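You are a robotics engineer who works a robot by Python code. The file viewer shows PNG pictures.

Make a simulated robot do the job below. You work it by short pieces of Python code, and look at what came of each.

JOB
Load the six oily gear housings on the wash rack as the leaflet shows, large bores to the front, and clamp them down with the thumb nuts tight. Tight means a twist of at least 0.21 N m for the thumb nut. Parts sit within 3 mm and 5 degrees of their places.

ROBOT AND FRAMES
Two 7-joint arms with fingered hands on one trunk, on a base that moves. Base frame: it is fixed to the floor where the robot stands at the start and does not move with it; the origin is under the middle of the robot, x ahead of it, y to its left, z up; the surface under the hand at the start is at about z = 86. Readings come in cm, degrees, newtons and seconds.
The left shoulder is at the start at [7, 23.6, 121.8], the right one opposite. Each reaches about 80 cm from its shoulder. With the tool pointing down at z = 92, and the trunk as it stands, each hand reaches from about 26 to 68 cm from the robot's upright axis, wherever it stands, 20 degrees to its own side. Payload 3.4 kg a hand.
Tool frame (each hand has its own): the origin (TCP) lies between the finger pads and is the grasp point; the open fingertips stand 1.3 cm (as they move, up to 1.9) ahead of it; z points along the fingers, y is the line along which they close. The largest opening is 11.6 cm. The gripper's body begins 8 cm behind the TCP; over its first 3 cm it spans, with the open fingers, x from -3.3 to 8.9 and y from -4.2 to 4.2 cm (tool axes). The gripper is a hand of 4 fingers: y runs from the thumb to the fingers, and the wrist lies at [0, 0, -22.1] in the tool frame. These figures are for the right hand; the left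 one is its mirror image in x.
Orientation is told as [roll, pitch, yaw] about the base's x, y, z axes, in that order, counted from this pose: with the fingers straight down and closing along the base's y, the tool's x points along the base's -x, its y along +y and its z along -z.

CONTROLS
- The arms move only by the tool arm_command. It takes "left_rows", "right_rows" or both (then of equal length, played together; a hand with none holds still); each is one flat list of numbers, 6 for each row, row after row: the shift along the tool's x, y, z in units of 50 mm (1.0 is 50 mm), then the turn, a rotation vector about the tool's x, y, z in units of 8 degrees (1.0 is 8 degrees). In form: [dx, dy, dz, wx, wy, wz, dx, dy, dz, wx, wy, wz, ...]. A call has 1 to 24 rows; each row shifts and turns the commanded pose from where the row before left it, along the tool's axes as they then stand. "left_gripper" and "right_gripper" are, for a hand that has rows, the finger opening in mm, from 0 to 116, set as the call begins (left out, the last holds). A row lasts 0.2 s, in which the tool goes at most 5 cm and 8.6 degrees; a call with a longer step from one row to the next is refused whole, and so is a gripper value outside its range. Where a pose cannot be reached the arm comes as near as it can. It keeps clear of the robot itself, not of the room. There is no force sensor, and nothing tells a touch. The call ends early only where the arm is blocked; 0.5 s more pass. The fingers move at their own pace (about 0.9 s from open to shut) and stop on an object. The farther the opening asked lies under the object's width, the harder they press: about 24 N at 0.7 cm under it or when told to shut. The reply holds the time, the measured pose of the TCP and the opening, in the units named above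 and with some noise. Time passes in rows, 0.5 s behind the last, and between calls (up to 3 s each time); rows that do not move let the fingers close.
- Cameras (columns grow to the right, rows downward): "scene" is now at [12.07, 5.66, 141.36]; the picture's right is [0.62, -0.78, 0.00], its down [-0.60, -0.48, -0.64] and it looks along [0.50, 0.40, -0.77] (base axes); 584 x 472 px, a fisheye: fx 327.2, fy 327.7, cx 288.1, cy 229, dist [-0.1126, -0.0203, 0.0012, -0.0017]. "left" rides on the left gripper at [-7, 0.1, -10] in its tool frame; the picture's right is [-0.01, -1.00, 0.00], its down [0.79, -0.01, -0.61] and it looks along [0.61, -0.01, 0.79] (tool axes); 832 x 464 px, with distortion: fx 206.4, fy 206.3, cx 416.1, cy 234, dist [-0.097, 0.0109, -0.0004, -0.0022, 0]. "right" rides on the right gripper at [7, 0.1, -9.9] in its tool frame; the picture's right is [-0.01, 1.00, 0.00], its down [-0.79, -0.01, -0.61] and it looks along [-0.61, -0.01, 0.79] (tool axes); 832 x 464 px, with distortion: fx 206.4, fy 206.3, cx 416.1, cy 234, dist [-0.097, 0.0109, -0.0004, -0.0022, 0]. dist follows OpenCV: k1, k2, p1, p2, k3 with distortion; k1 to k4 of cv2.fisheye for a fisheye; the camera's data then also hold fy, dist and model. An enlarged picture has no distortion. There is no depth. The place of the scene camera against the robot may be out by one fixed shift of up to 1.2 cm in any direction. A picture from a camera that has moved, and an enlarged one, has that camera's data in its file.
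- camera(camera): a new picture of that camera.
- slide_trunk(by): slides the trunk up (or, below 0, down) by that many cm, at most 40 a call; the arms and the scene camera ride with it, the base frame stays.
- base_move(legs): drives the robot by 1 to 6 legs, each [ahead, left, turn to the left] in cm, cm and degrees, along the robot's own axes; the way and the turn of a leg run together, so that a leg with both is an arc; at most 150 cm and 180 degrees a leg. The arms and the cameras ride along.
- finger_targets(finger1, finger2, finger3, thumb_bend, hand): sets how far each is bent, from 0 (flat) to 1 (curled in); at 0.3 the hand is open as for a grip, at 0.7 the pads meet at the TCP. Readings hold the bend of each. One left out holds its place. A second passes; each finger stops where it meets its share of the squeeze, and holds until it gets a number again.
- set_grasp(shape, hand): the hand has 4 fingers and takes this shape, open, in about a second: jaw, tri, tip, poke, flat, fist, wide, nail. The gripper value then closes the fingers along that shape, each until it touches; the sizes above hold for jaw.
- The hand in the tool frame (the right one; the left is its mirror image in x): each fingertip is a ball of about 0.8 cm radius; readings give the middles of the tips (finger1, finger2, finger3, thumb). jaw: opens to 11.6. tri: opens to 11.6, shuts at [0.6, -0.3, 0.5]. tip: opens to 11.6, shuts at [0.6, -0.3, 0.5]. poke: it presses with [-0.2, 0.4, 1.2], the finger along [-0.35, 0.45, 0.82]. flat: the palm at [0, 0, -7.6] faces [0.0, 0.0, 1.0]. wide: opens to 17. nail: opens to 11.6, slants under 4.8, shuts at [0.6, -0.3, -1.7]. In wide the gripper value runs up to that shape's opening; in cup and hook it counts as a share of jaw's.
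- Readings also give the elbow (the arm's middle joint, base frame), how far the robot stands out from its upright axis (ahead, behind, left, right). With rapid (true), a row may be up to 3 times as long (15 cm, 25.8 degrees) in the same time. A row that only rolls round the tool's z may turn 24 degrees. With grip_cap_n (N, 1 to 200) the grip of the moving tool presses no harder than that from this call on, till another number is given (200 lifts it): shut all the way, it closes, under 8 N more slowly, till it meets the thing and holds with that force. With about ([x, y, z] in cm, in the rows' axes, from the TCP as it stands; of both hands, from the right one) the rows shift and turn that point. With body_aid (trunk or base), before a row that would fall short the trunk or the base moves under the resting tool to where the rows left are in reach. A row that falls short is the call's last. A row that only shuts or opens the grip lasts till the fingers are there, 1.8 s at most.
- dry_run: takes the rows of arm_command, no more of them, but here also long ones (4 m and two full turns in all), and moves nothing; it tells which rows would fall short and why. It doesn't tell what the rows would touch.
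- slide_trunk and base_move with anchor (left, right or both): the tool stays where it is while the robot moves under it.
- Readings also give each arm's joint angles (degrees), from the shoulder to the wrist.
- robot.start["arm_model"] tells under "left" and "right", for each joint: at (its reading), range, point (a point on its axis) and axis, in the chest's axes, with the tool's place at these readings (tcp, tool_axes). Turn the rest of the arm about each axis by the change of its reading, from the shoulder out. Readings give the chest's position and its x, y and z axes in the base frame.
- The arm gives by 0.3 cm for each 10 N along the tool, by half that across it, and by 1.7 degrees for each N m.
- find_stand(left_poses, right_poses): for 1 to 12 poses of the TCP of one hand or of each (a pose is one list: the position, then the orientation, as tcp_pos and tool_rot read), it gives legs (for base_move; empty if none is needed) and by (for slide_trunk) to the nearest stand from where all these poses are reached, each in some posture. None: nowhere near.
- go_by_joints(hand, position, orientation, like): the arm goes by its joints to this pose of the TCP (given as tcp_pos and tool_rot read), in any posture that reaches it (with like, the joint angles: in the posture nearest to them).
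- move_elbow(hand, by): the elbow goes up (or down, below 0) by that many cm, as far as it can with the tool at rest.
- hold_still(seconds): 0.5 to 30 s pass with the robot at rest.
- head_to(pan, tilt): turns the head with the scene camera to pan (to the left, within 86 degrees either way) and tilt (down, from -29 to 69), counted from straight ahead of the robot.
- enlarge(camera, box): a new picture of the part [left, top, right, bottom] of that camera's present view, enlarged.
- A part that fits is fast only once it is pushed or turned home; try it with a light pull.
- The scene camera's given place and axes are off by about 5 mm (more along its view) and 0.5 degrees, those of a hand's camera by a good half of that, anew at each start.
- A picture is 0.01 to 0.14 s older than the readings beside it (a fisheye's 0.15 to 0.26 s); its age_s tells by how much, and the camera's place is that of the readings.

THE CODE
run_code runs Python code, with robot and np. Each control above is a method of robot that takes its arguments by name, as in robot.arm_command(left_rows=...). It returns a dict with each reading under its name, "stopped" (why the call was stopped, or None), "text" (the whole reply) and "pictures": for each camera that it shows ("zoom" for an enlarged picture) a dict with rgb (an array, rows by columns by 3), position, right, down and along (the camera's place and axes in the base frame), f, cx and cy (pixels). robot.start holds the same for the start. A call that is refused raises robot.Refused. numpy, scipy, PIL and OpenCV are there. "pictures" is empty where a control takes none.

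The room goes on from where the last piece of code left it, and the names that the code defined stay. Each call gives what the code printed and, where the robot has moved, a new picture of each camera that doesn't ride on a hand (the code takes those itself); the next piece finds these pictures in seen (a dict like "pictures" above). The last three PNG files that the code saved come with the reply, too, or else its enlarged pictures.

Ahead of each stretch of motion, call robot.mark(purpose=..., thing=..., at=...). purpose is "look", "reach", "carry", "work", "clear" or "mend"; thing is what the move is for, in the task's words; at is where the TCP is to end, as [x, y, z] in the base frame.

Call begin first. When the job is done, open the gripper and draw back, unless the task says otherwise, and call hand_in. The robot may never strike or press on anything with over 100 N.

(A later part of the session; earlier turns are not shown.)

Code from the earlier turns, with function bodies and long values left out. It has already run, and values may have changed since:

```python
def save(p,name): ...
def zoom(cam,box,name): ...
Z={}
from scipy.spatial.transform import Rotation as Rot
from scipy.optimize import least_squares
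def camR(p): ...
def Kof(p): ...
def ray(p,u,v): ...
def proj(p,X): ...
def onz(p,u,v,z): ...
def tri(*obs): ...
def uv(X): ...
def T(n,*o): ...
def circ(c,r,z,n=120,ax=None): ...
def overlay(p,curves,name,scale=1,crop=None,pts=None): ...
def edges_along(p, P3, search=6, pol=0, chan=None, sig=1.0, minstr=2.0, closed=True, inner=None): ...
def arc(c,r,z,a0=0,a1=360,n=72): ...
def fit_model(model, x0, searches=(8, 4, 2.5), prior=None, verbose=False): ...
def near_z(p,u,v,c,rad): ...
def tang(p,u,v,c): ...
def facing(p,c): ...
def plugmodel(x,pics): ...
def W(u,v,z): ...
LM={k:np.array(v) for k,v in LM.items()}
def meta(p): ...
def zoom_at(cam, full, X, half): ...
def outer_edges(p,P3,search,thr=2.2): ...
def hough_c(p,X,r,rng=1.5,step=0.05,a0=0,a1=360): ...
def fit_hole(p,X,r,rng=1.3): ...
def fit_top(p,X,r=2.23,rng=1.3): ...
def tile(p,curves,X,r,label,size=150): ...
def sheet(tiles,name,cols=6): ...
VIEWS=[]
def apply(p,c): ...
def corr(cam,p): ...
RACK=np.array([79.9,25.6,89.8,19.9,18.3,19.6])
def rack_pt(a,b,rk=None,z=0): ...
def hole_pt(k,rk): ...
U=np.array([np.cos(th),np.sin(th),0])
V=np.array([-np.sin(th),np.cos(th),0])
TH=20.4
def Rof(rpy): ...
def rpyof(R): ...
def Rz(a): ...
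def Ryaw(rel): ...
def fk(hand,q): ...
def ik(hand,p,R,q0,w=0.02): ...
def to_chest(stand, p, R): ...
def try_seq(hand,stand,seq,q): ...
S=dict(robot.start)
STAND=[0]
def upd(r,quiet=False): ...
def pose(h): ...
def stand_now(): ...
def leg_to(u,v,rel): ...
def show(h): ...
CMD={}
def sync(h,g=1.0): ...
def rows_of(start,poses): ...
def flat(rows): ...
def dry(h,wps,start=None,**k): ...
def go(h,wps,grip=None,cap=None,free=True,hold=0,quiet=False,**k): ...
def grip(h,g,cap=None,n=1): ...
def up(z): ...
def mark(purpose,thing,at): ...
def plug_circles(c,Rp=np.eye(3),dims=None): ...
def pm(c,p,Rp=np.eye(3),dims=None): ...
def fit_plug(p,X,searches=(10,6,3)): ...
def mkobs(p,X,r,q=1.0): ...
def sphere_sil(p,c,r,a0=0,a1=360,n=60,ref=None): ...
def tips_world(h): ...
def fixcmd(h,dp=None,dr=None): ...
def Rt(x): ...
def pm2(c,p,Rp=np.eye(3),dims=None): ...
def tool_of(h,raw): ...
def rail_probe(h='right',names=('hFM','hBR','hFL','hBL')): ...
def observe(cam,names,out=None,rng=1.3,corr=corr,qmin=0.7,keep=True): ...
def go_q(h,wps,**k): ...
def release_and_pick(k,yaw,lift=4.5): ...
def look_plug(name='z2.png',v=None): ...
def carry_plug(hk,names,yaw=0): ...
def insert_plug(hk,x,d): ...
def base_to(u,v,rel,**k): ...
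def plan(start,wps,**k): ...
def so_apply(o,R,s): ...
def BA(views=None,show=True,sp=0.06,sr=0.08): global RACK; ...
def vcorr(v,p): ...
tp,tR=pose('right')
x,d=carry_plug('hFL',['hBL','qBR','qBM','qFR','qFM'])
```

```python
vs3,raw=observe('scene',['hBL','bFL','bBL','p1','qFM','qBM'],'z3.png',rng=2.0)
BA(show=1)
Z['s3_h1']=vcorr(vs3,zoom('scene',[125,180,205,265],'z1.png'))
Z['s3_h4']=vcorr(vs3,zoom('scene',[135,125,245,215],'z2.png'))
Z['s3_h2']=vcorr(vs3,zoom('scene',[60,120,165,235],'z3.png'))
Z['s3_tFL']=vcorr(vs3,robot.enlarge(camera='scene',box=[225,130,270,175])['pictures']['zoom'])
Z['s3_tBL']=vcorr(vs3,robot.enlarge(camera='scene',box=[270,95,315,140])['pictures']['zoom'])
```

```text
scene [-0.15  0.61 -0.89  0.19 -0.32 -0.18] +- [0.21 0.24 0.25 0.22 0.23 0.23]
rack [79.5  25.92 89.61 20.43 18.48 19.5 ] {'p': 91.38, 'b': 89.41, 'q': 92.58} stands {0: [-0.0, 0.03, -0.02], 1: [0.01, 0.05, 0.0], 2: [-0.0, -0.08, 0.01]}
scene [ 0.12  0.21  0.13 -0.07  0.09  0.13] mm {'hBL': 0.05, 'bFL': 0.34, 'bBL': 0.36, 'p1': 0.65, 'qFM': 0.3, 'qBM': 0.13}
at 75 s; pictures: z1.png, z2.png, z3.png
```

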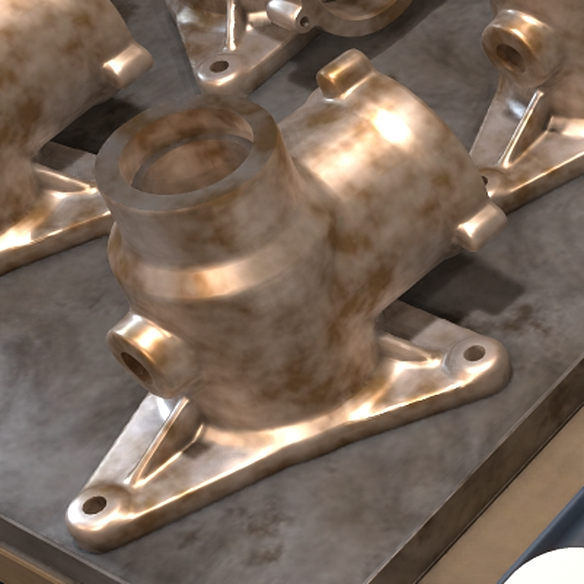

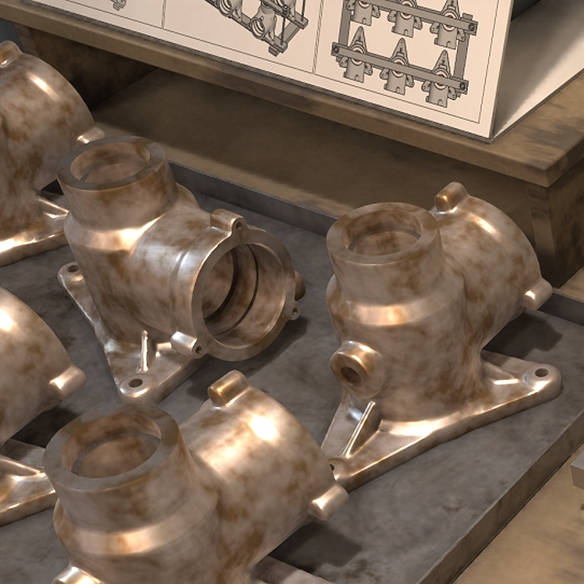

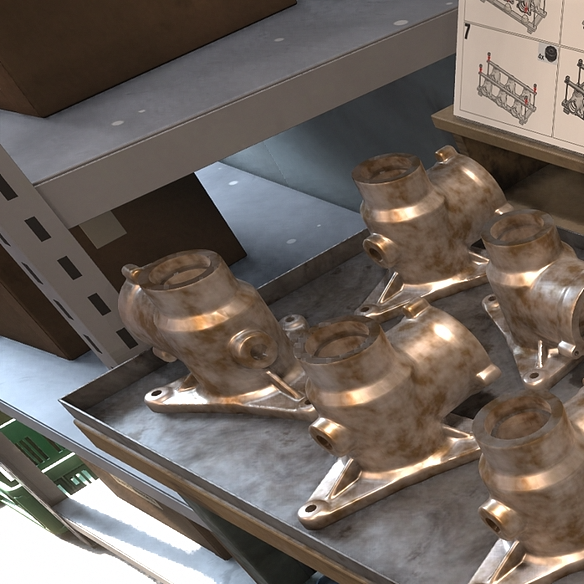

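```python
del vs3['obs']['p1']
def grip(h,g,cap=None,n=3):
    a={h+'_rows':[0.]*6*n,h+'_gripper':g}
    if cap is not None: a['grip_cap_n']=cap
    r=upd(robot.arm_command(**a)); print('gap',S[h+'_finger_gap'],'tips',S[h+'_fingertips']); return r
p0=CMD['right'][0]
mark('clear','white locating plug',p0+up(5.5)); grip('right',58,n=2)
go_q('right',[(p0+up(5.5),None,3)])
g=LM['p1']+up(-1.1); mark('reach','white locating plug',g)
base_to(19,-2.3,70,anchor='right'); show('right'); sync('right',1); sync('left',0.5)
v,raw=observe('right',['hBL','qFM','qBM','qBR'],'z3.png')
for k,o in v['obs'].items(): print(k,uv(o['X'])-uv(LM[k]),round(o['q'],2))
go_q('right',[(np.r_[g[:2],97.0],Ryaw(35)),(g,None,2.2)],blend=2.5); sync('right',0.5)
x=look_plug('z1.png')
```

```text
gap 4.64 tips [[1.86, 3.22, 0.33], [-1.89, 2.94, 0.46], [-1.98, -2.97, 0.38], [1.9, -3.18, 0.46]]
4 rows; meas-cmd uvz [ 0.15  0.06 -0.08] rot [-0.1  0.2  0. ]
right t 78.4 uvz [74.17 14.9  96.94] rot rel [-0.1  0.2  0. ] gap 5.7 q [ 92  66 -97  84  91 -84  -2] elbow [ 70.4 -15.4 122.4] stand [ 18.88 -18.72  70.4  122.12]
leg [15.49, 5.45, -0.4] -> [ 18.81  -2.43  69.6  121.71] []
right t 82.4 uvz [74.37 14.89 96.9 ] rot rel [-0.   0.1  0. ] gap 5.7 q [ 89  99 -94 114  88 -86  -5] elbow [ 68.7 -15.2 121.7] stand [ 18.81  -2.43  69.6  121.71]
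hBL [ 0.02 -0.02  0.  ] 0.96
qFM [-0.09  0.04  0.  ] 0.72
qBR [-0.09  0.08  0.  ] 0.71
11 rows; meas-cmd uvz [ 0.05  0.02 -0.19] rot [ 0.03 -0.22 -0.2 ]
right t 85.2 uvz [49.61 20.86 90.08] rot rel [-0.1 -0.2 34.8] gap 5.7 q [  80   67 -100  136   72  -80   16] elbow [ 70.7  -0.3 118.9] stand [ 18.81  -2.44  69.6  121.56]
plug top [49.4  20.84 91.42] tilt [-0.7  -0.52] (0.62, 89, 156) in tool [ 0.21  0.16 -1.15]
at 85 s; pictures: scene, z3.png, z1.png
```

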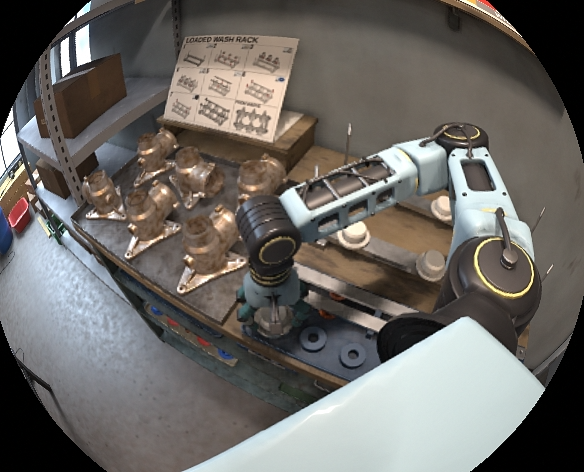

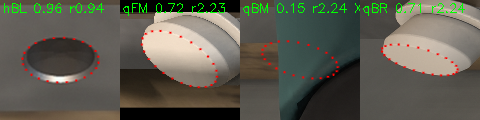

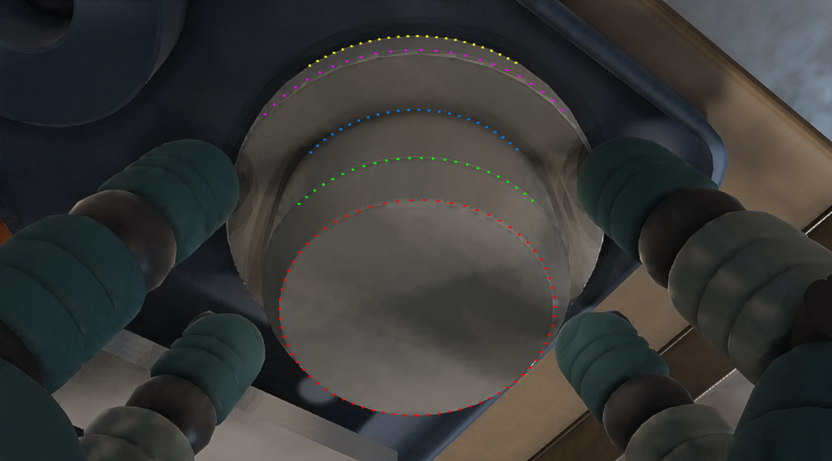

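```python
grip('right',0,cap=12)
hk='hBL';H=LM[hk]; mark('carry','white locating plug',H+up(2.2)); p0=CMD['right'][0]
go_q('right',[(np.r_[p0[:2],98.0],None,2.8),(W(64,14.3,98),Ryaw(10)),(np.r_[H[:2]-1.5*U[:2],98.0],Ryaw(0)),(H+up(5.6),None,2)],blend=3)
v,raw=observe('right',['qBM','qBR'],'z3.png',qmin=0.6); BA(VIEWS,show=1)
x=look_plug(v=v); tip=x[:3]+Rt(x[3:5])@[0,0,-4.6]; d=LM[hk]-tip; print('hole - tip',uv(d))
p=vcorr(v,zoom('right',[335,140,600,280],'z1.png'))
rod=rack_pt(RACK[5]/2,27.7)
ln=lambda a,b,n=40: np.linspace(a,b,n)
overlay(p,[circ(rod,0.4,rod[2]),ln(rack_pt(RACK[5]/2-2.2,5),rack_pt(RACK[5]/2-2.2,30)),ln(rack_pt(RACK[5]/2+2.2,5),rack_pt(RACK[5]/2+2.2,30))],'z1.png')
```

```text
gap 4.33 tips [[1.89, 3.16, 0.5], [-1.93, 3.0, 0.45], [-1.84, -2.78, 0.42], [1.93, -2.89, 0.45]]
16 rows; meas-cmd uvz [-0.11 -0.12  0.28] rot [ 0.1 -0.2  0.1]
right t 91.0 uvz [93.18 14.96 95.49] rot rel [ 0.1 -0.2  0.1] gap 3.66 q [ 82  79 -89  58  92 -84 -42] elbow [ 70.9  -5.8 120.5] stand [ 18.81  -2.44  69.6  121.56]
right [ 0.02 -0.22 -0.45  0.12 -0.09 -0.21] +- [0.08 0.15 0.19 0.06 0.07 0.08]
rack [79.5  25.91 89.63 20.43 18.48 19.5 ] {'p': 91.39, 'b': 89.42, 'q': 92.58} stands {1: [-0.0, 0.04, -0.01], 2: [-0.01, -0.08, 0.01], 3: [0.02, 0.01, 0.03]}
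right [-0.    0.   -0.01  0.    0.   -0.  ] mm {'qBM': 0.05}
plug top [93.06 15.19 96.59] tilt [ 0.6  -1.31] (0.35, 121, 158) in tool [ 0.25  0.1  -1.03]
hole - tip [ 0.12 -0.18 -2.36]
at 91 s; pictures: scene, z3.png, z2.png, z1.png
```

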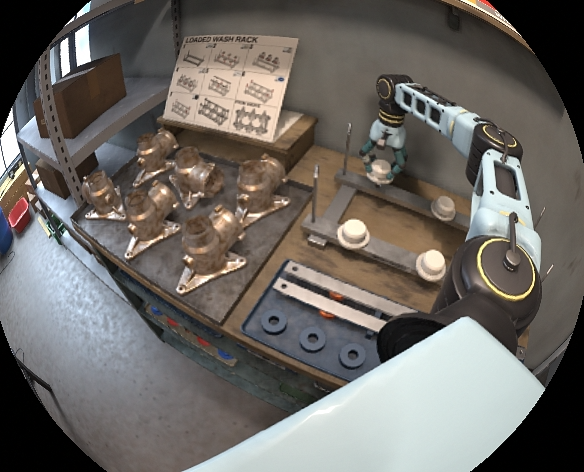

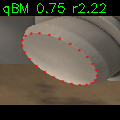

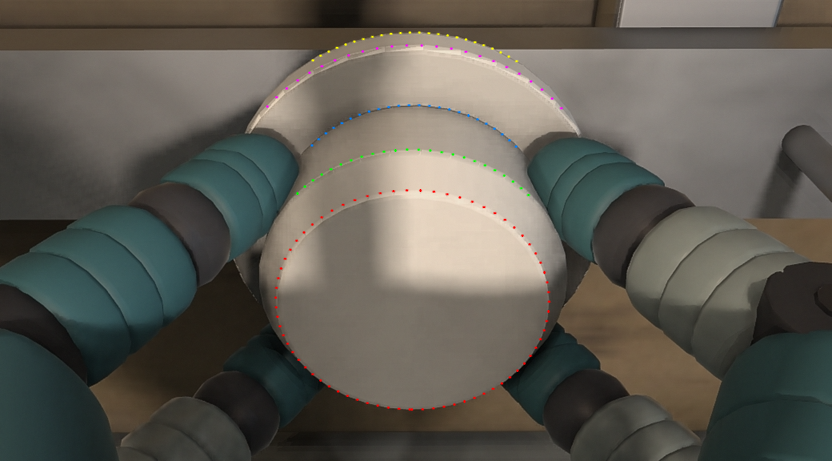

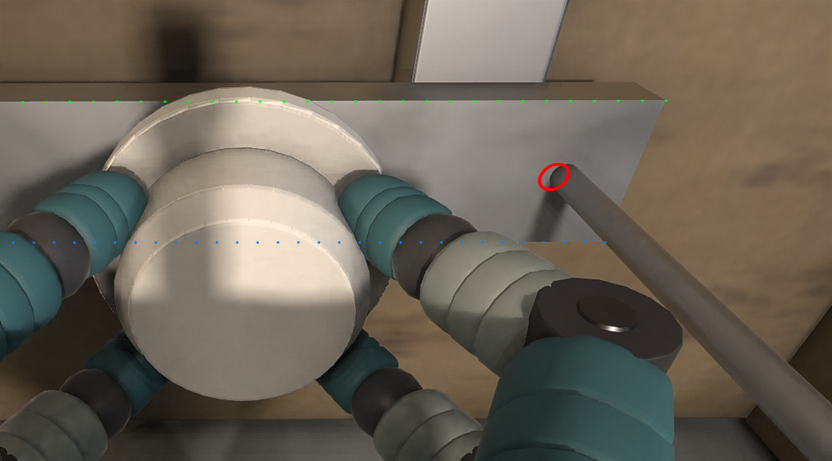

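```python
x2=insert_plug('hBL',x,d+0.04*U)
vs4,raw=observe('scene',['bFL','bBL','qFL','qFM','qBM'],'z3.png',rng=2.0)
BA(show=1)
Z['s4_h1']=vcorr(vs4,zoom('scene',[168,203,258,298],'z2.png'))
Z['s4_h4']=vcorr(vs4,zoom('scene',[225,148,305,228],'z3.png'))
```

```text
5 rows; meas-cmd uvz [-0.19  0.04  0.39] rot [ 0.2 -0.1  0.1]
right t 92.7 uvz [93.27 14.94 91.69] rot rel [ 0.2 -0.1  0.1] gap 3.72 q [ 78  77 -92  55  96 -77 -43] elbow [ 71.1  -5.  120.2] stand [ 18.81  -2.44  69.6  122.01]
plug top [93.25 14.97 92.87] tilt [ 0.25 -0.87] (0.33, 132, 160) in tool [ 0.25  0.09 -1.06]
seat error [-0.04 -0.09 -0.06]
scene [-0.17  0.6  -0.95  0.2  -0.32 -0.21] +- [0.19 0.23 0.24 0.21 0.22 0.21]
rack [79.5  25.91 89.63 20.42 18.48 19.5 ] {'p': 91.39, 'b': 89.42, 'q': 92.58} stands {1: [-0.0, 0.04, -0.01], 2: [-0.01, -0.08, 0.01], 3: [0.02, 0.01, 0.03]}
scene [-0.07 -0.01  0.1  -0.04 -0.02  0.11] mm {'bFL': 0.03, 'bBL': 0.04, 'qFL': 0.13, 'qFM': 0.15, 'qBM': 0.05}
at 93 s; pictures: scene, z1.png, z2.png, z3.png
```

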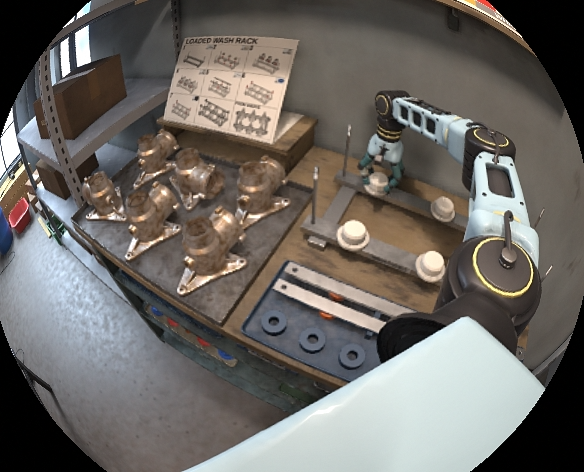

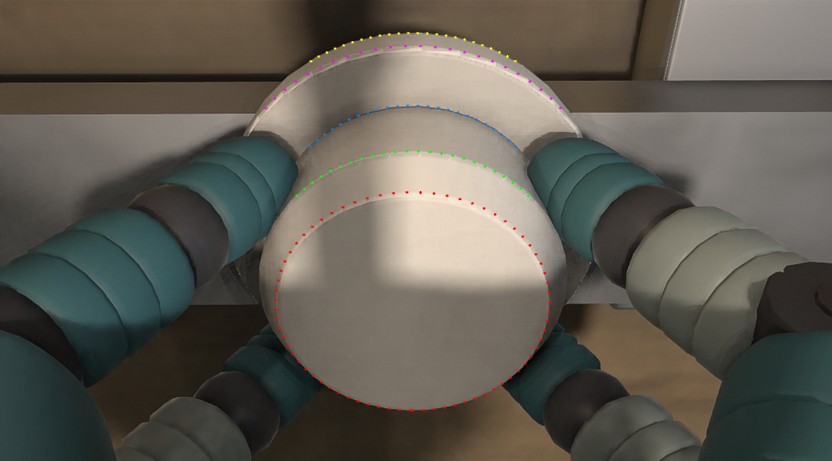

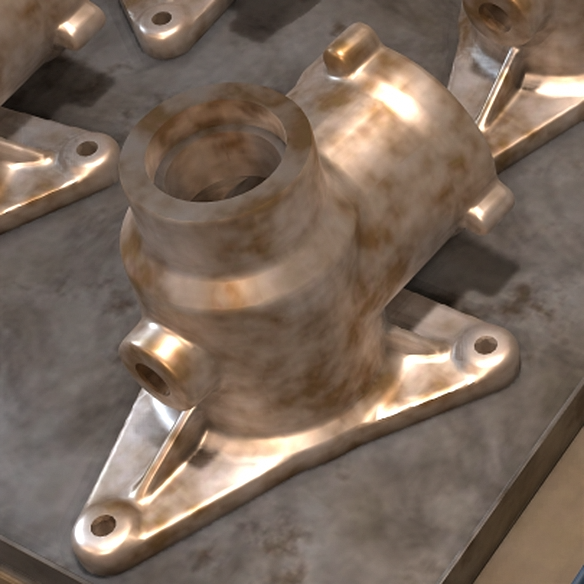

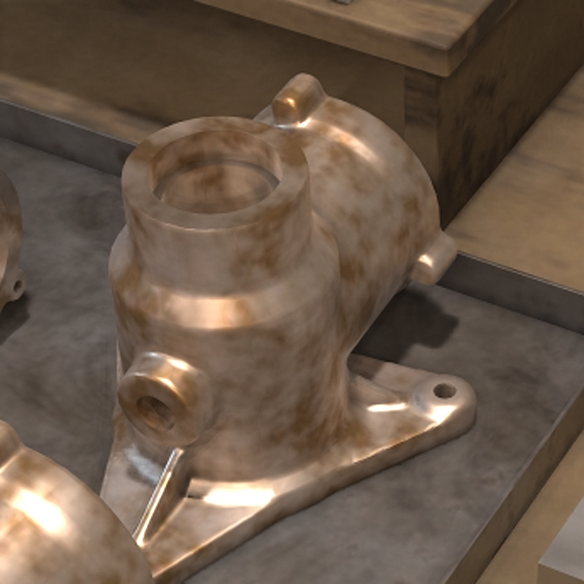

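```python
A=vcorr(VIEWS[0],Z['s_h1']);B=vcorr(VIEWS[2],Z['l_h1']);C=vcorr(VIEWS[1],Z['r_h']);D=Z['s3_h1'];E=Z['s4_h1']
a=T('neck',(A,218,152),(B,402,275),(C,486,158),(D,187,151),(E,216,142))
b=T('tip',(A,152,519),(B,507,424),(C,384,49),(D,94,505),(E,103,525))
c=T('R',(A,478,339),(B,522,165),(C,245,237),(D,474,353),(E,485,345))
d=onz(B,335,245,c[2]);print('L',uv(d))
x,q=fit_model(lambda x:[(p,arc(x,x[3],x[2]),dict(minstr=1)) for p in (A,B,C,D,E)]+[(p,arc(x,x[4],x[2]),dict(minstr=1)) for p in (A,B,D,E)],[*a,2.85,2.05],searches=(8,5,3));print(uv(x[:3]),x[3:],q)
N1=x[:3]; e=(c+d)/2-b; yaw=np.degrees(np.arctan2(e[1],e[0])); print('yaw rel',yaw-TH)
Rh=Rz(yaw)
for n,X in (('tip',b),('R',c),('L',d)): print(n,(X-N1)@Rh)
def hcurves(N,Rh,hd):
    out=[]
    def cz(r,z): return N+arc([0,0],r,z,n=60)@Rh.T
    def cx(r,x,z): t=np.linspace(0,2*np.pi,60); return N+np.c_[np.full(60,x),r*np.cos(t),z+r*np.sin(t)]@Rh.T
    return [cz(hd['rn'],0),cz(hd['rn'],-hd['hn']),cz(hd['rb'],-hd['hb']),cz(hd['rb'],-10.3),cx(hd['rc'],hd['xe'],-hd['zc']),cx(hd['rc'],2.5,-hd['zc'])]
HD=dict(rn=x[3],hn=2.6,rb=3.5,hb=3.5,rc=3.4,xe=8.0,zc=6.0)
overlay(E,hcurves(N1,Rh,HD),'z1.png');overlay(B,hcurves(N1,Rh,HD),'z2.png');overlay(C,hcurves(N1,Rh,HD),'z3.png')
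```

```text
neck [37.63 56.99 98.28] uv [55.14 40.3  98.28] [0.17, 0.22, 0.32, 0.09, 0.15]
tip [29.19 54.49 87.6 ] uv [46.36 40.9  87.6 ] [0.03, 0.04, 0.03, 0.01, 0.05]
R [43.22 51.99 87.64] uv [58.63 33.66 87.64] [0.03, 0.11, 0.19, 0.06, 0.01]
L [59.57 46.59 87.64]
[55.14 40.35 98.16] [3.05 2.24] (0.63, 413, 612)
yaw rel -3.473881379304693
tip [ -8.8    0.02 -10.56]
R [  3.89  -6.46 -10.53]
L [  4.04   6.5  -10.53]
at 93 s; pictures: z1.png, z2.png, z3.png
```

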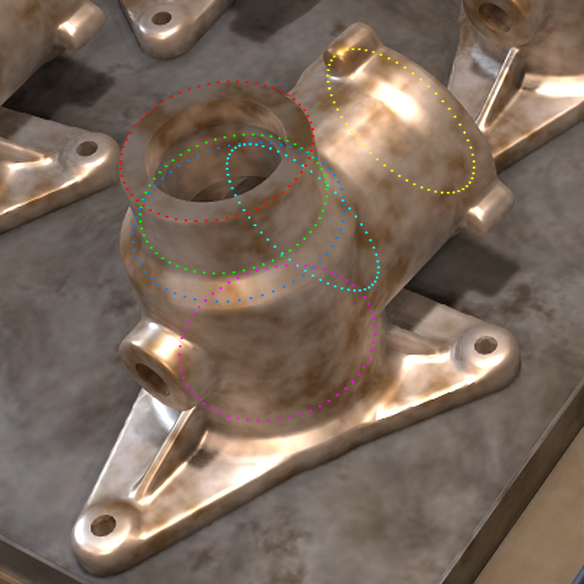

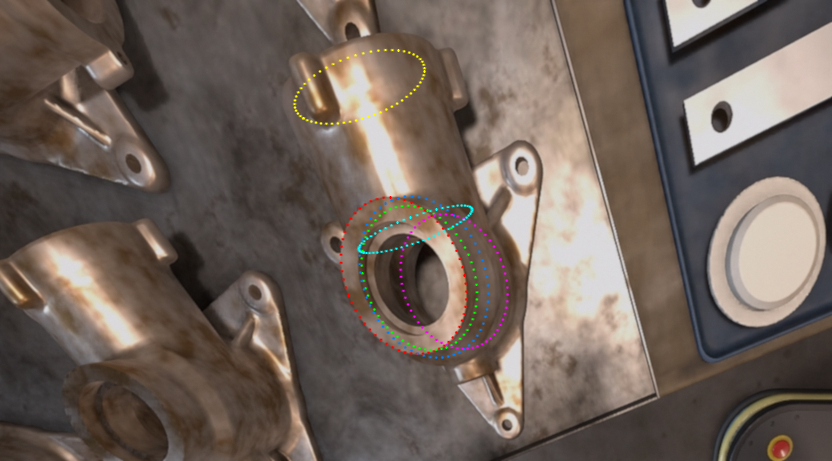

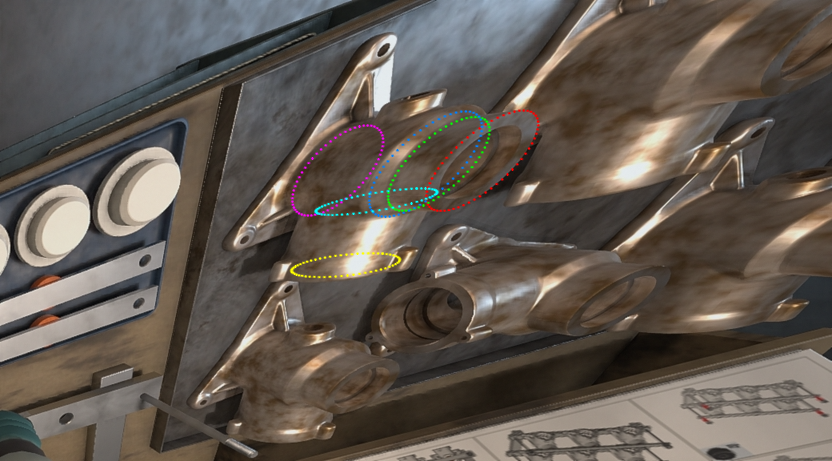

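```python
HD=dict(rn=3.05,hn=2.7,rb=3.85,hb=3.7,rc=3.7,xe=8.6,zc=6.1); FOOT=np.array([[-8.8,0,-10.54],[3.97,-6.48,-10.54],[3.97,6.48,-10.54]]); ZN=98.16
def house_from(obs):
    # obs: list of (pic,(u,v),part) part: 'n' or foot index
    def f(x):
        N=np.array([x[0],x[1],ZN]); return np.concatenate([proj(p,N+(0 if k=='n' else Rz(x[2]+TH)@FOOT[k]))[0]-q for p,q,k in obs])
    n0=[onz(p,*q,ZN) for p,q,k in obs if k=='n'][0]
    s=min((least_squares(f,[n0[0],n0[1],a]) for a in (0,90,-90,180)),key=lambda s:s.cost); print(uv([s.x[0],s.x[1],ZN]),round(s.x[2],1),'px',np.round(np.abs(s.fun).max(),1))
    return np.array([s.x[0],s.x[1],ZN]),s.x[2]
F=Z['s3_h4'];G=Z['s3_h2'];s2=vcorr(VIEWS[0],Z['s_h2']);s3=vcorr(VIEWS[0],Z['s_h3']);l2=vcorr(VIEWS[2],Z['l_h2'])
HS={'H1':(N1,-3.5)}
HS['H4']=house_from([(Z['s4_h4'],(216,172),'n'),(Z['s4_h4'],(444,391),1),(F,(385,232),'n'),(F,(541,372),1),(F,(337,470),0),(s3,(546,368),1),(C,(288,289),0),(C,(205,397),1)])
HS['H5']=house_from([(F,(112,164),'n'),(F,(135,383),1),(F,(72,269),0),(s3,(147,421),1),(s3,(41,324),0)])
HS['H2']=house_from([(G,(341,341),'n'),(G,(311,509),0),(s2,(385,263),'n'),(s2,(376,441),0),(s2,(537,349),1),(l2,(652,345),0),(l2,(596,155),1)])
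HS['H3']=house_from([(G,(177,270),'n'),(G,(156,393),2),(s2,(177,215),'n'),(s2,(154,354),2),(s2,(330,342),0),(l2,(437,404),2),(l2,(305,272),1)])
HS['H6']=house_from([(G,(387,168),'n'),(G,(367,311),0),(s2,(358,97),'n'),(l2,(279,187),0),(s2,(487,184),1)])
def house_pts(N,Rh):
    P=[arc([0,0],3.05,z,n=16) for z in (0,-1.3,-2.6)]+[arc([0,0],3.9,z,n=20) for z in np.arange(-3.7,-12.1,-1.6)]
    t=np.linspace(0,2*np.pi,20,endpoint=False)
    P+=[np.c_[np.full(20,x),r_*np.cos(t),-6.1+r_*np.sin(t)] for x,r_ in ((4,3.7),(5.5,3.7),(7,4.6),(8.7,4.6))]
    cs=FOOT[:,:2]
    for z in (-10.5,-12):
        for i in range(3):
            P.append(arc(cs[i],1.4,z,n=10)); a_,b_=cs[i],cs[(i+1)%3]; e=(b_-a_)/np.linalg.norm(b_-a_); n_=np.array([e[1],-e[0]]); n_*=np.sign(n_@a_)
            P.append(np.c_[np.linspace(a_,b_,10)+1.4*n_,np.full(10,z)])
    P.append(np.array([[-5.4,0,-6.1],[-5.4,1.2,-6.1],[-5.4,-1.2,-6.1]]))
    return N+np.vstack(P)@Rh.T
def hand_pts(h,gap):
    y=gap/2+0.8; P=[];r=[]
    for sx in(-1.9,1.9):
        for sy in(-1,1):
            k=np.array([[3.3,-8],[min(6.2,4.3+0.35*y),-4.2],[y,0.5]])
            for a_,b_ in((k[0],k[1]),(k[1],k[2])):
                for q in np.linspace(a_,b_,5): P.append([sx,sy*q[0],q[1]]);r.append(1.0 if q[1]<0 else 0.8)
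    for z in(-8.6,-11,-14):
        for x in(-2.3,0,2.3):
            for yy in(-3.2,0,3.2): P.append([x,yy,z]);r.append(1.1)
    for q in([7.3,0,-9.7],[7.3,0,-11.5],[4.5,0,-11],[-4,0,-10.5],[-4,0,-13]): P.append(q);r.append(1.8)
    P+= [[0,0,-22.1],[0,0,-17]]; r+=[6.5,4]
    P=np.array(P,float)
    if h=='left': P[:,0]*=-1
    return P,np.array(r)
RODS={k:rack_pt((-.5 if k[0]=='F' else .5)*RACK[5],(28 if k[1]=='L' else -28)) for k in('FL','FR','BL','BR')}
from scipy.spatial import cKDTree
def obstacles(skip=()):
    O={}
    for k,b in RODS.items(): O['rod'+k]=np.vstack([arc(b,0.4,z,n=6) for z in np.arange(b[2],105.6,0.7)])
    for k in('FL','FM','FR','BL','BM','BR'): O['plug'+k]=np.vstack([arc(LM['h'+k],r_,RACK[2]+z,n=20) for r_,z in((2.3,3.3),(1.2,3.3),(2.57,2.2),(3.55,0.8))])
    for k,(N,y) in HS.items(): O[k]=house_pts(N,Rz(y+TH))
    O['wallshelf']=np.array([W(u,v,z) for u,z in((89,142.3),(93,142.3),(97,139),(102,139)) for v in np.arange(-50,70,2.)])
    O['wall']=np.array([W(107,v,z) for z in np.arange(86,142,2.) for v in np.arange(-50,34,2.)])
    O['riser']=np.array([W(u,v,z) for u,z in((86,90),(86,94),(90,94),(90,100),(93,108),(96,116)) for v in np.arange(32,90,1.5)])
    O['shelving']=np.array([W(u,92,z) for u in np.arange(48,100,2.) for z in np.arange(86,150,2.)])
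    return {k:cKDTree(v) for k,v in O.items() if k not in skip}
def check(h,wps,gap,held=None,skip=(),start=None,**k):
    st=CMD[h] if start is None else start; k=dict(k); poses=plan(st,wps,**k); P,r=hand_pts(h,gap)
    if held is not None: P=np.vstack([P,held]); r=np.r_[r,np.zeros(len(held))]
    fine=[];a_=st
    for b_ in poses:
        rv=Rot.from_matrix(a_[1].T@b_[1]).as_rotvec()
        for t in(0.33,0.67,1): fine.append((a_[0]+t*(b_[0]-a_[0]),a_[1]@Rot.from_rotvec(rv*t).as_matrix()))
        a_=b_
    A_=np.array([p+P@R.T for p,R in fine]); out={}
    for n,t in obstacles(skip).items():
        d=t.query(A_.reshape(-1,3))[0].reshape(len(fine),-1)-r; i=np.argmin(d.min(1))
        if d.min()<4: out[n]=(round(float(d.min()),1),np.round(uv(fine[i][0])).astype(int).tolist())
    print(len(poses),'rows; near:',out)
N,y=HS['H1']; p0=CMD['right'][0]
wps=[(p0+up(7),None,3),(W(81,18,109.5),None),(W(60,36,109),Ryaw(y)),(N+up(3.5),None,3)]
check('right',wps,7.5,skip=('plugBL',),blend=6)
dry('right',wps+[(N+up(-1.5),None),(N+up(7),None),(W(58,18,105),Ryaw(y-60)),(W(72,0,105),Ryaw(-130)),(W(86,-18,105),Ryaw(-180)),(LM['hBR']+up(15),None),(LM['hBR']+up(11),None)])
```

```text
[75.02 40.37 98.16] 4.2 px 6.7
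[73.14 59.1  98.16] -91.3 px 2.2
[55.07 59.29 98.16] 3.6 px 3.4
[55.01 79.08 98.16] -273.2 px 3.0
[75.   78.41 98.16] 4.2 px 2.9
18 rows; near: {'rodFL': (3.3, [77, 21, 109]), 'rodBL': (1.8, [91, 15, 100]), 'H1': (2.7, [55, 40, 102])}
dry: every row is in reach
right fingertips at the last pose, as now bent (base frame): [[97.7, 10.1, 100.3], [94.0, 9.2, 100.3], [92.5, 13.4, 100.4], [95.9, 15.1, 100.3]]
at 93 s; pictures: scene
```

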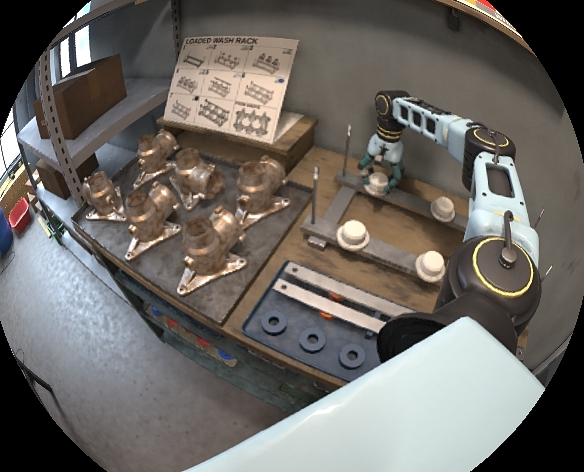

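```python
HS['H3']=(HS['H3'][0],86.8)
mark('clear','white locating plug',p0+up(7)); grip('right',72,cap=200,n=1)
mark('reach','gear housing',N+up(-1.5))
go_q('right',wps,blend=6); sync('right',0.6)
raw=robot.camera(camera='right')['pictures']['right']; save(raw,'z1.png')
def now(cam,p): return vcorr(dict(cam=cam,stand=STAND[0]),p)
p=now('right',zoom('right',[330,0,500,260],'z2.png'))
overlay(p,[circ(N,3.05,N[2]),circ(N,2.24,N[2])]+[circ(N+Rz(y+TH)@f,0.4,N[2]+f[2]) for f in FOOT],'z2.png')
```

```text
gap 7.14 tips [[1.94, 4.46, 0.33], [-1.95, 4.43, 0.36], [-1.95, -4.47, 0.53], [1.9, -4.43, 0.47]]
18 rows; meas-cmd uvz [-0.28 -0.1   0.18] rot [-0.01 -0.1  -0.1 ]
right t 99.0 uvz [ 54.86  40.25 101.84] rot rel [-0.  -0.1 -3.6] gap 7.07 q [ 93  41 -90  88  92 -92  30] elbow [ 66.1  11.5 122.9] stand [ 18.81  -2.44  69.6  121.73]
at 99 s; pictures: scene, z1.png, z2.png
```

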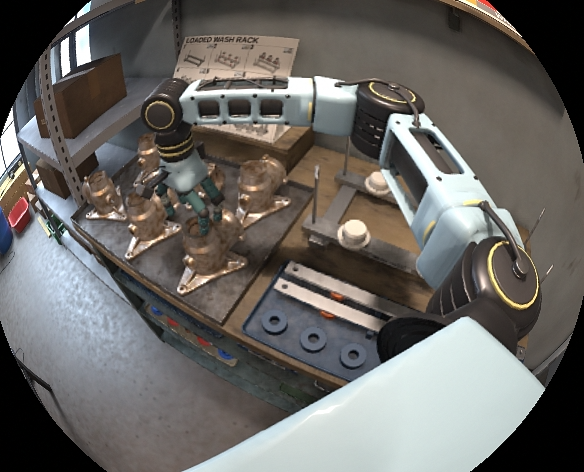

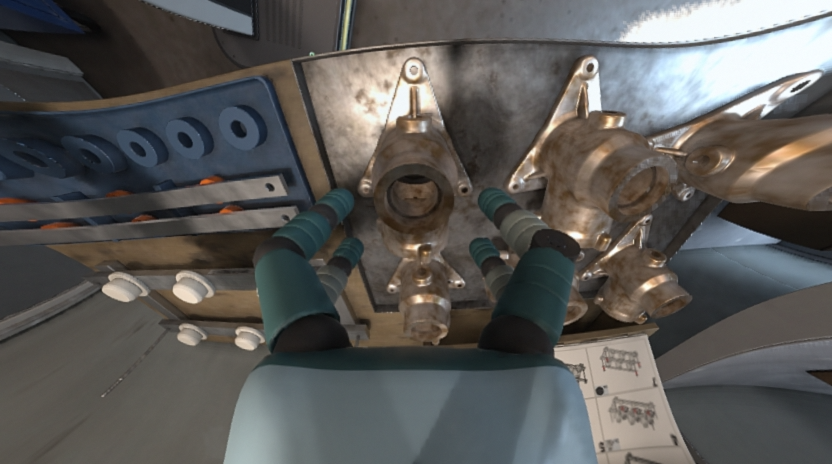

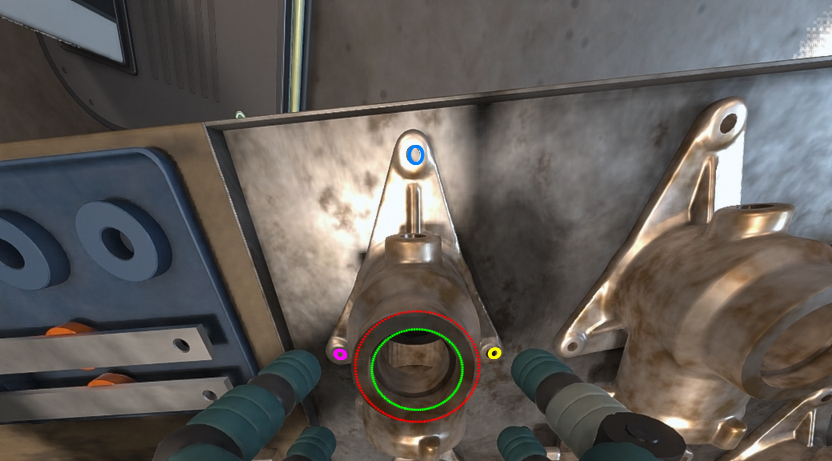

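```python
def Rhouse(x): return Rot.from_rotvec(np.radians(x[3]*U+x[4]*V)).as_matrix()@Rz(x[5]+TH)
RF=0.42
def hm(x,pics,feet,rn=3.05,ri=2.24,rf=None,foot=None):
    foot=FOOT if foot is None else foot; rf=RF if rf is None else rf
    R=Rhouse(x); N=np.array(x[:3]); o=[]
    if pics.get('n') is not None: o+=[(pics['n'],N+arc([0,0],rn,0,0,359,90)@R.T,dict(minstr=0.7)),(pics['n'],N+arc([0,0],ri,0,0,359,90)@R.T,dict(minstr=0.7))]
    for i in feet:
        if pics.get(i) is not None: o.append((pics[i],N+(arc([0,0],rf,0,0,359,36)+foot[i])@R.T,dict(minstr=2)))
    return o
def house_pics(cam,x,feet,cf):
    full=cf(robot.camera(camera=cam)['pictures'][cam]); R=Rhouse(x); N=np.array(x[:3]); pics={}
    z=zoom_at(cam,full,N,3.9); pics['n']=None if z is None else cf(z)
    for i in feet:
        z=zoom_at(cam,full,N+R@FOOT[i],1.5); pics[i]=None if z is None else cf(z)
    return pics
def house_show(x,pics,feet,name,**k):
    R=Rhouse(x); N=np.array(x[:3]); t=[]
    if pics.get('n') is not None: t.append(tile(pics['n'],[m[1] for m in hm(x,pics,[],**k)],N,2.6,'neck',size=300))
    for i in feet:
        if pics.get(i) is not None: t.append(tile(pics[i],[m[1][::2] for m in hm(x,{i:pics[i]},[i],**k)],N+R@FOOT[i],1.0,'foot%d'%i,size=300))
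    sheet(t,name)
x0=np.r_[N,0,0,y]; pics=house_pics('right',x0,[0,1,2],lambda p:now('right',p))
f=lambda z:hm(np.r_[z[:3],0,0,z[3]],pics,[0,1,2],rn=z[4],ri=z[5],rf=z[6])
z,q=fit_model(f,[*N,y,3.05,2.24,0.42],searches=(10,6,3)); print(uv(z[:3]),z[3:],q)
house_show(np.r_[z[:3],0,0,z[3]],pics,[0,1,2],'z1.png',rn=z[4],ri=z[5],rf=z[6])
```

```text
[55.12 40.16 98.2 ] [-3.74  3.04  2.24  0.41] (0.25, 215, 266)
at 99 s; pictures: z1.png
```

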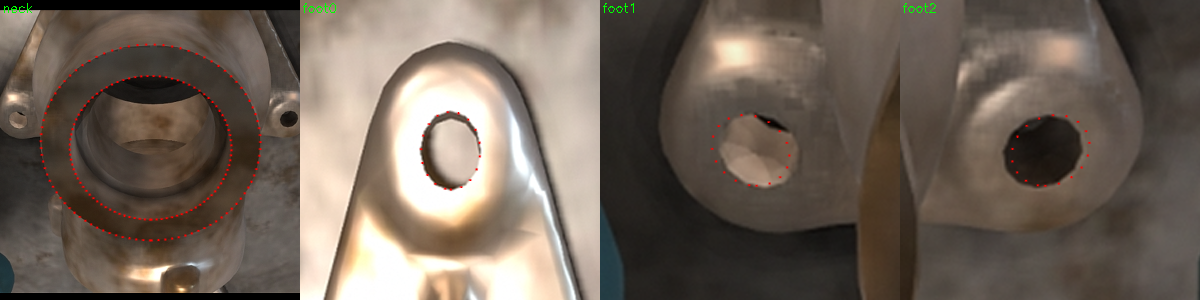

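```python
def footof(w): return np.array([[w[0],0,-10.54],[w[1],-w[2],-10.54],[w[1],w[2],-10.54]])
f=lambda z:hm(np.r_[z[:3],0,0,z[3]],pics,[0,1,2],rn=3.04,rf=z[4],foot=footof(z[5:]))
z,q=fit_model(f,[*z[:4],0.42,-8.8,3.97,6.39],searches=(8,5,3)); print(uv(z[:3]),z[3:],q)
FOOT=footof(z[5:]); RF=z[4]; N=z[:3].copy(); y=z[3]; HS['H1']=(N,y)
tp,tR=tool_of('right',pics['n']) if False else pose('right')
raw=robot.camera(camera='right')['pictures']['right']; tp,tR=tool_of('right',raw)
d=N-tp; print('neck - tool',uv(d))
go_q('right',[(CMD['right'][0]+np.r_[d[:2],0]+up(-2),Ryaw(y),2.0),(CMD['right'][0]+d+up(-1.55),None,2.0)],blend=1)
def look_house(x0,feet=(0,),name='z1.png',cam='right',cf=None,tilt=3.0):
    cf=(lambda p:now(cam,p)) if cf is None else cf
    pics=house_pics(cam,x0,feet,cf); x0=np.array(x0,float)
    X,sc=hough_c(pics['n'],x0[:3],2.24,0.7,0.05); x0[:3]=X
    for i in feet[:1]:
        P=x0[:3]+Rhouse(x0)@FOOT[i]; X,sc=hough_c(pics[i],P,RF,0.8,0.04)
        s=least_squares(lambda w:np.r_[proj(pics[i],x0[:3]+Rhouse(np.r_[x0[:3],w])@FOOT[i])[0]-proj(pics[i],X)[0],0.3*(w-x0[3:])*[3,1,1]],x0[3:]); x0[3:]=s.x
    x,q=fit_model(lambda x:hm(x,pics,feet,rn=3.04),x0,searches=(9,5,3),prior=lambda x:x[3:5]/tilt)
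    house_show(x,pics,feet,name,rn=3.04)
    raw=robot.camera(camera='right')['pictures']['right']; tp,tR=tool_of('right',raw)
    print('neck',uv(x[:3]),'tilt u,v',x[3:5],'yaw %.1f'%x[5],q,'in tool',(x[:3]-tp)@tR,'tool z %.2f'%tp[2]); return x
xa=look_house(np.r_[N,0,0,y],(0,),'z1.png')
grip('right',0,cap=16,n=4)
xb=look_house(xa,(0,),'z2.png')
```

```text
[55.12 40.16 98.2 ] [-3.74  0.41 -8.8   3.98  6.39] (0.22, 262, 284)
neck - tool [ 0.12 -0.12 -3.7 ]
4 rows; meas-cmd uvz [0.15 0.25 0.02] rot [-0.11 -0.09  0.14]
right t 100.3 uvz [55.24 40.42 96.54] rot rel [-0.1 -0.1 -3.6] gap 7.07 q [ 87  41 -91  88  88 -87  30] elbow [ 65.7  11.7 120.5] stand [ 18.81  -2.44  69.6  121.73]
neck [55.02 40.29 98.21] tilt u,v [0.01 0.09] yaw -3.6 (0.27, 204, 214) in tool [ 0.12 -0.08 -1.47] tool z 96.74
gap 4.67 tips [[1.83, 3.03, 0.41], [-1.94, 2.96, 0.42], [-1.87, -2.96, 0.35], [1.94, -3.2, 0.4]]
neck [55.17 40.25 98.07] tilt u,v [ 0.02 -0.  ] yaw -3.7 (0.24, 194, 214) in tool [ 0.15 -0.05 -1.57] tool z 96.50
at 102 s; pictures: scene, z1.png, z2.png
```

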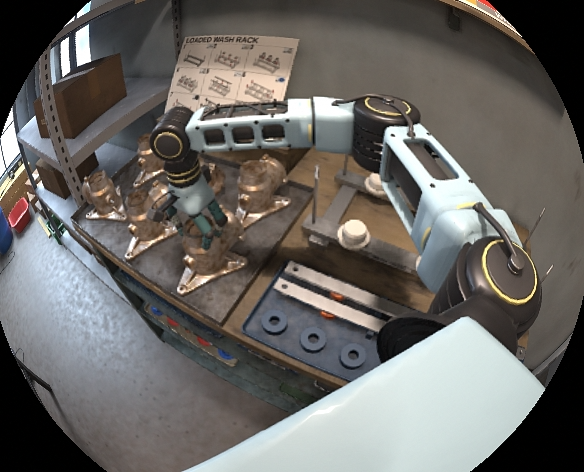

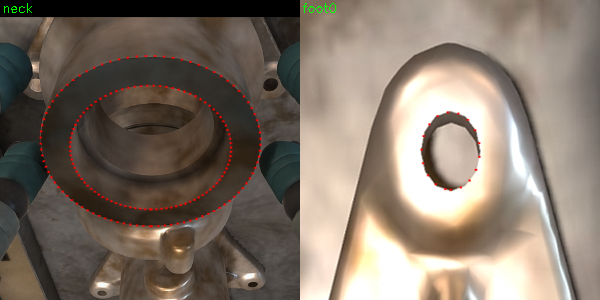

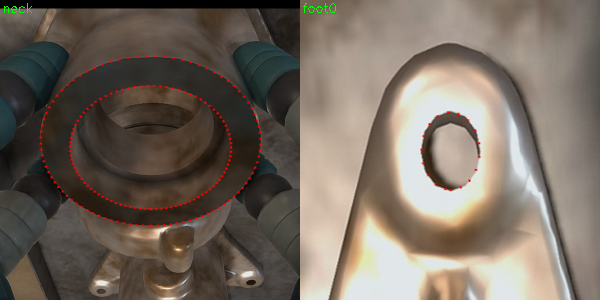

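```python
mark('carry','gear housing',LM['hBR']+up(11.3))
go_q('right',[(CMD['right'][0]+up(1.3),None)],v=0.6,hold=2)
xc=look_house(xb+np.r_[0,0,0.9,0,0,0],(0,),'z1.png')
print(S['right_fingertips'])
z=zoom('scene',[168,195,258,298],'z2.png')
```

```text
5 rows; meas-cmd uvz [0.2  0.17 0.08] rot [-0.1   0.01  0.14]
right t 104.4 uvz [55.3  40.33 97.9 ] rot rel [-0.1 -0.  -3.6] gap 4.61 q [ 88  41 -90  88  89 -88  30] elbow [ 66.4  11.7 120.7] stand [ 18.81  -2.44  69.6  121.75]
neck [55.69 39.99 98.77] tilt u,v [-0.4  -3.47] yaw -7.0 (1.1, 76, 157) in tool [-0.38 -0.27 -0.75] tool z 98.02
[[1.92, 3.06, 0.36], [-1.91, 2.85, 0.36], [-1.88, -2.91, 0.43], [1.99, -3.24, 0.43]]
at 104 s; pictures: scene, z1.png, z2.png
```

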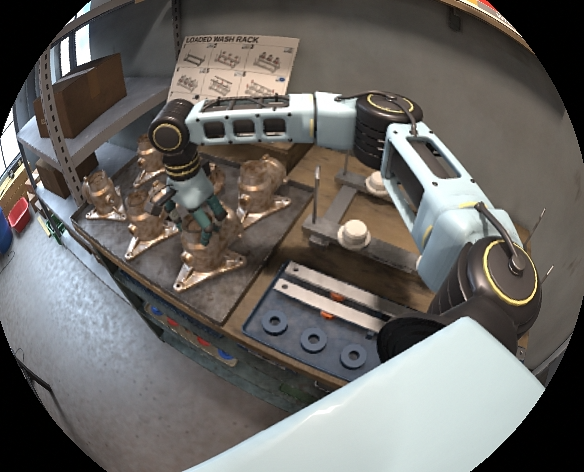

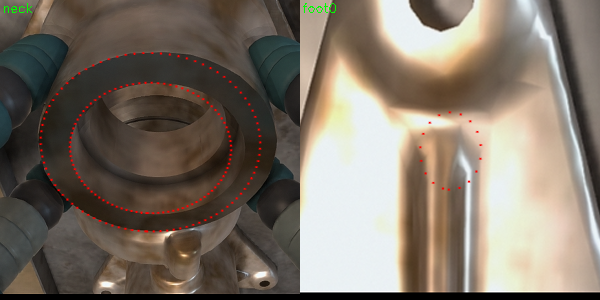

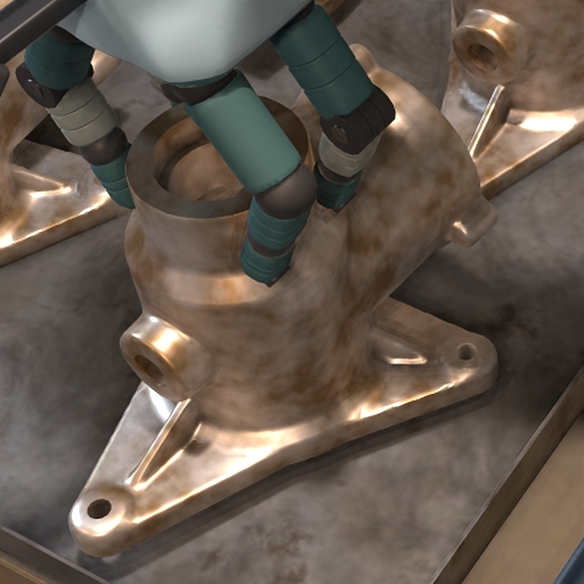

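```python
def look_house(x0,feet=(0,),name='z1.png',cam='right',cf=None,tilt=5.0,zs=(0,),wide=1.0):
    cf=(lambda p:now(cam,p)) if cf is None else cf; x0=np.array(x0,float)
    full=cf(robot.camera(camera=cam)['pictures'][cam]); pics={'n':cf(zoom_at(cam,full,x0[:3],4.2))}
    best=None
    for dz in zs:
        X,sc=hough_c(pics['n'],x0[:3]+up(dz),2.24,1.0,0.07)
        x,q=fit_model(lambda x:hm(np.r_[x,x0[5]],pics,[],rn=3.04),np.r_[X,x0[3:5]],searches=(14,8,4),prior=lambda x:(x[3:5]-x0[3:5])/tilt)
        if best is None or q[1]>best[1][1]: best=(x,q)
    x0[:5]=best[0]
    for i in feet:
        z=zoom_at(cam,full,x0[:3]+Rhouse(x0)@FOOT[i],1.5+wide); pics[i]=None if z is None else cf(z)
    for i in feet[:1]:
        if pics[i] is None: continue
        P=x0[:3]+Rhouse(x0)@FOOT[i]; X,sc=hough_c(pics[i],P,RF,wide,0.04)
        s=least_squares(lambda w:np.r_[proj(pics[i],x0[:3]+Rhouse(np.r_[x0[:3],w])@FOOT[i])[0]-proj(pics[i],X)[0],0.3*(w-x0[3:])*[3,1,1]],x0[3:]); x0[3:]=s.x
    x,q=fit_model(lambda x:hm(x,pics,feet,rn=3.04),x0,searches=(9,5,3),prior=lambda x:x[3:5]/tilt)
    house_show(x,pics,feet,name,rn=3.04)
    raw=robot.camera(camera='right')['pictures']['right']; tp,tR=tool_of('right',raw)
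    print('neck',uv(x[:3]),'tilt u,v',x[3:5],'yaw %.1f'%x[5],q,'in tool',(x[:3]-tp)@tR,'tool z %.2f'%tp[2]); return x
xc=look_house(xb+np.r_[0,0,1.3,0,3,0],(0,),'z1.png',zs=(-0.3,0,0.3))
print('low points',np.sort(house_pts(xc[:3],Rhouse(xc))[:,2])[:3], 'tray',N[2]-12)
```

```text
neck [55.16 40.23 99.51] tilt u,v [-0.07  1.75] yaw -4.9 (0.25, 199, 216) in tool [ 0.17 -0.07 -1.49] tool z 98.02
low points [87.32 87.32 87.33] tray 86.1978549590491
at 104 s; pictures: z1.png
```

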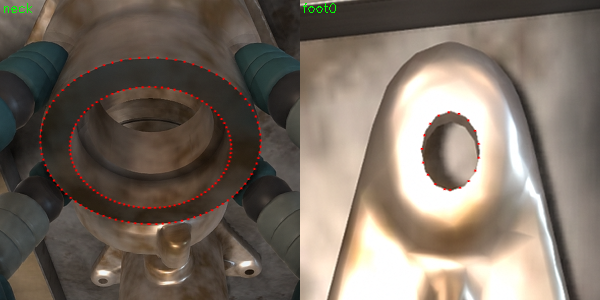

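```python
def held_of(x):
    raw=robot.camera(camera='right')['pictures']['right']; tp,tR=tool_of('right',raw)
    return (x[:3]-tp)@tR, tR.T@Rhouse(x)      # neck and axes in the tool frame
def tool_for(hold,N,yaw):
    R=Rz(yaw+TH)@hold[1].T; return N-R@hold[0],R
def seat(k): return LM['h'+k]+up(0.8+12.0)
hold=held_of(xc); hp=house_pts(hold[0],hold[1])
zc=seat('BR')[2]+3.7
wps=[tool_for(hold,np.r_[xc[:2],zc],xc[5])+(2.5,),tool_for(hold,W(57,22,zc),-45),tool_for(hold,W(68,3,zc),-110),tool_for(hold,W(84,-18,zc),-175),tool_for(hold,seat('BR')+up(3.3),-180)+(2.5,)]
check('right',wps,5,held=hp,skip=('H1',),v=3.5,acc=0.9,blend=4)
dry('right',[w_[:2] for w_ in wps])
```

```text
32 rows; near: {'rodBR': (2.9, [93, -22, 104]), 'plugFL': (1.5, [68, 3, 105]), 'plugFM': (1.2, [69, 2, 105]), 'plugFR': (1.9, [80, -13, 105]), 'plugBR': (1.0, [89, -20, 104]), 'H4': (1.9, [55, 40, 98]), 'wall': (3.5, [93, -22, 104])}
dry: every row is in reach
right fingertips at the last pose, as now bent (base frame): [[97.9, 9.8, 103.7], [94.3, 8.7, 103.8], [92.2, 14.0, 103.8], [95.7, 15.7, 103.7]]
at 104 s; pictures: scene
```

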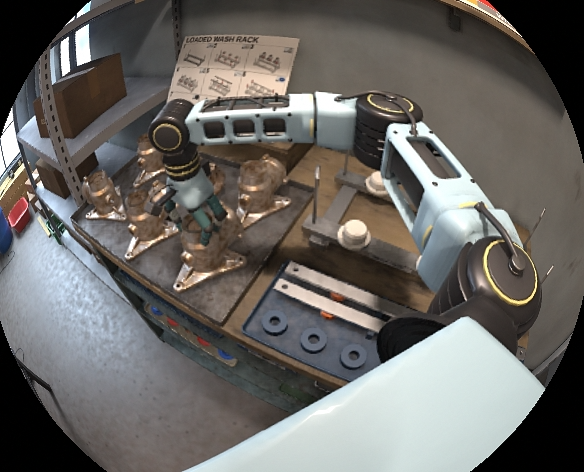

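```python
zc=seat('BR')[2]+4.4
w1=[tool_for(hold,np.r_[xc[:2],zc-3],xc[5])+(2.2,),tool_for(hold,W(55.3,37,zc),-20)+(2.2,)]
w2=[tool_for(hold,W(58,20,zc),-60),tool_for(hold,W(69,2,zc),-112),tool_for(hold,W(86,-19,zc),-175),tool_for(hold,seat('BR')+up(3.4),-180)+(2.5,)]
check('right',w1,5,held=hp,skip=('H1',),acc=1.0,blend=3)
check('right',w2,5,held=hp,skip=('H1',),start=w1[-1][:2],v=4.4,w=8.3,acc=1.1,blend=6)
go_q('right',w1,grip=0,cap=200,acc=1.0,blend=3)
def pred_house(hold):
    raw=robot.camera(camera='right')['pictures']['right']; tp,tR=tool_of('right',raw); N=tp+tR@hold[0]; R=tR@hold[1]
    yaw=np.degrees(np.arctan2(R[1,0],R[0,0])); rv=np.degrees(Rot.from_matrix(R@Rz(-yaw)).as_rotvec()); return np.r_[N,rv@U,rv@V,yaw-TH]
xd=look_house(pred_house(hold),(0,),'z1.png'); hold=held_of(xd)
```

```text
6 rows; near: {'H4': (1.9, [55, 40, 98])}
25 rows; near: {'rodBR': (2.9, [93, -22, 104]), 'plugFL': (2.0, [68, 3, 105]), 'plugFM': (1.9, [69, 2, 105]), 'plugFR': (3.2, [80, -12, 105]), 'plugBM': (3.7, [79, -11, 105]), 'plugBR': (1.4, [90, -21, 105]), 'wall': (3.5, [93, -22, 104])}
6 rows; meas-cmd uvz [ 0.03 -0.18  0.11] rot [ 0.14  0.25 -0.08]
right t 106.2 uvz [ 55.56  36.82 105.45] rot rel [  0.3  -1.5 -18.9] gap 4.51 q [ 98  47 -89  97  95 -97  49] elbow [ 67.3   8.8 124.2] stand [ 18.81  -2.44  69.6  121.21]
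neck [ 55.45  36.87 107.  ] tilt u,v [0.49 0.58] yaw -19.9 (0.32, 181, 212) in tool [ 0.23 -0.09 -1.46] tool z 105.55
at 106 s; pictures: scene, z1.png
```

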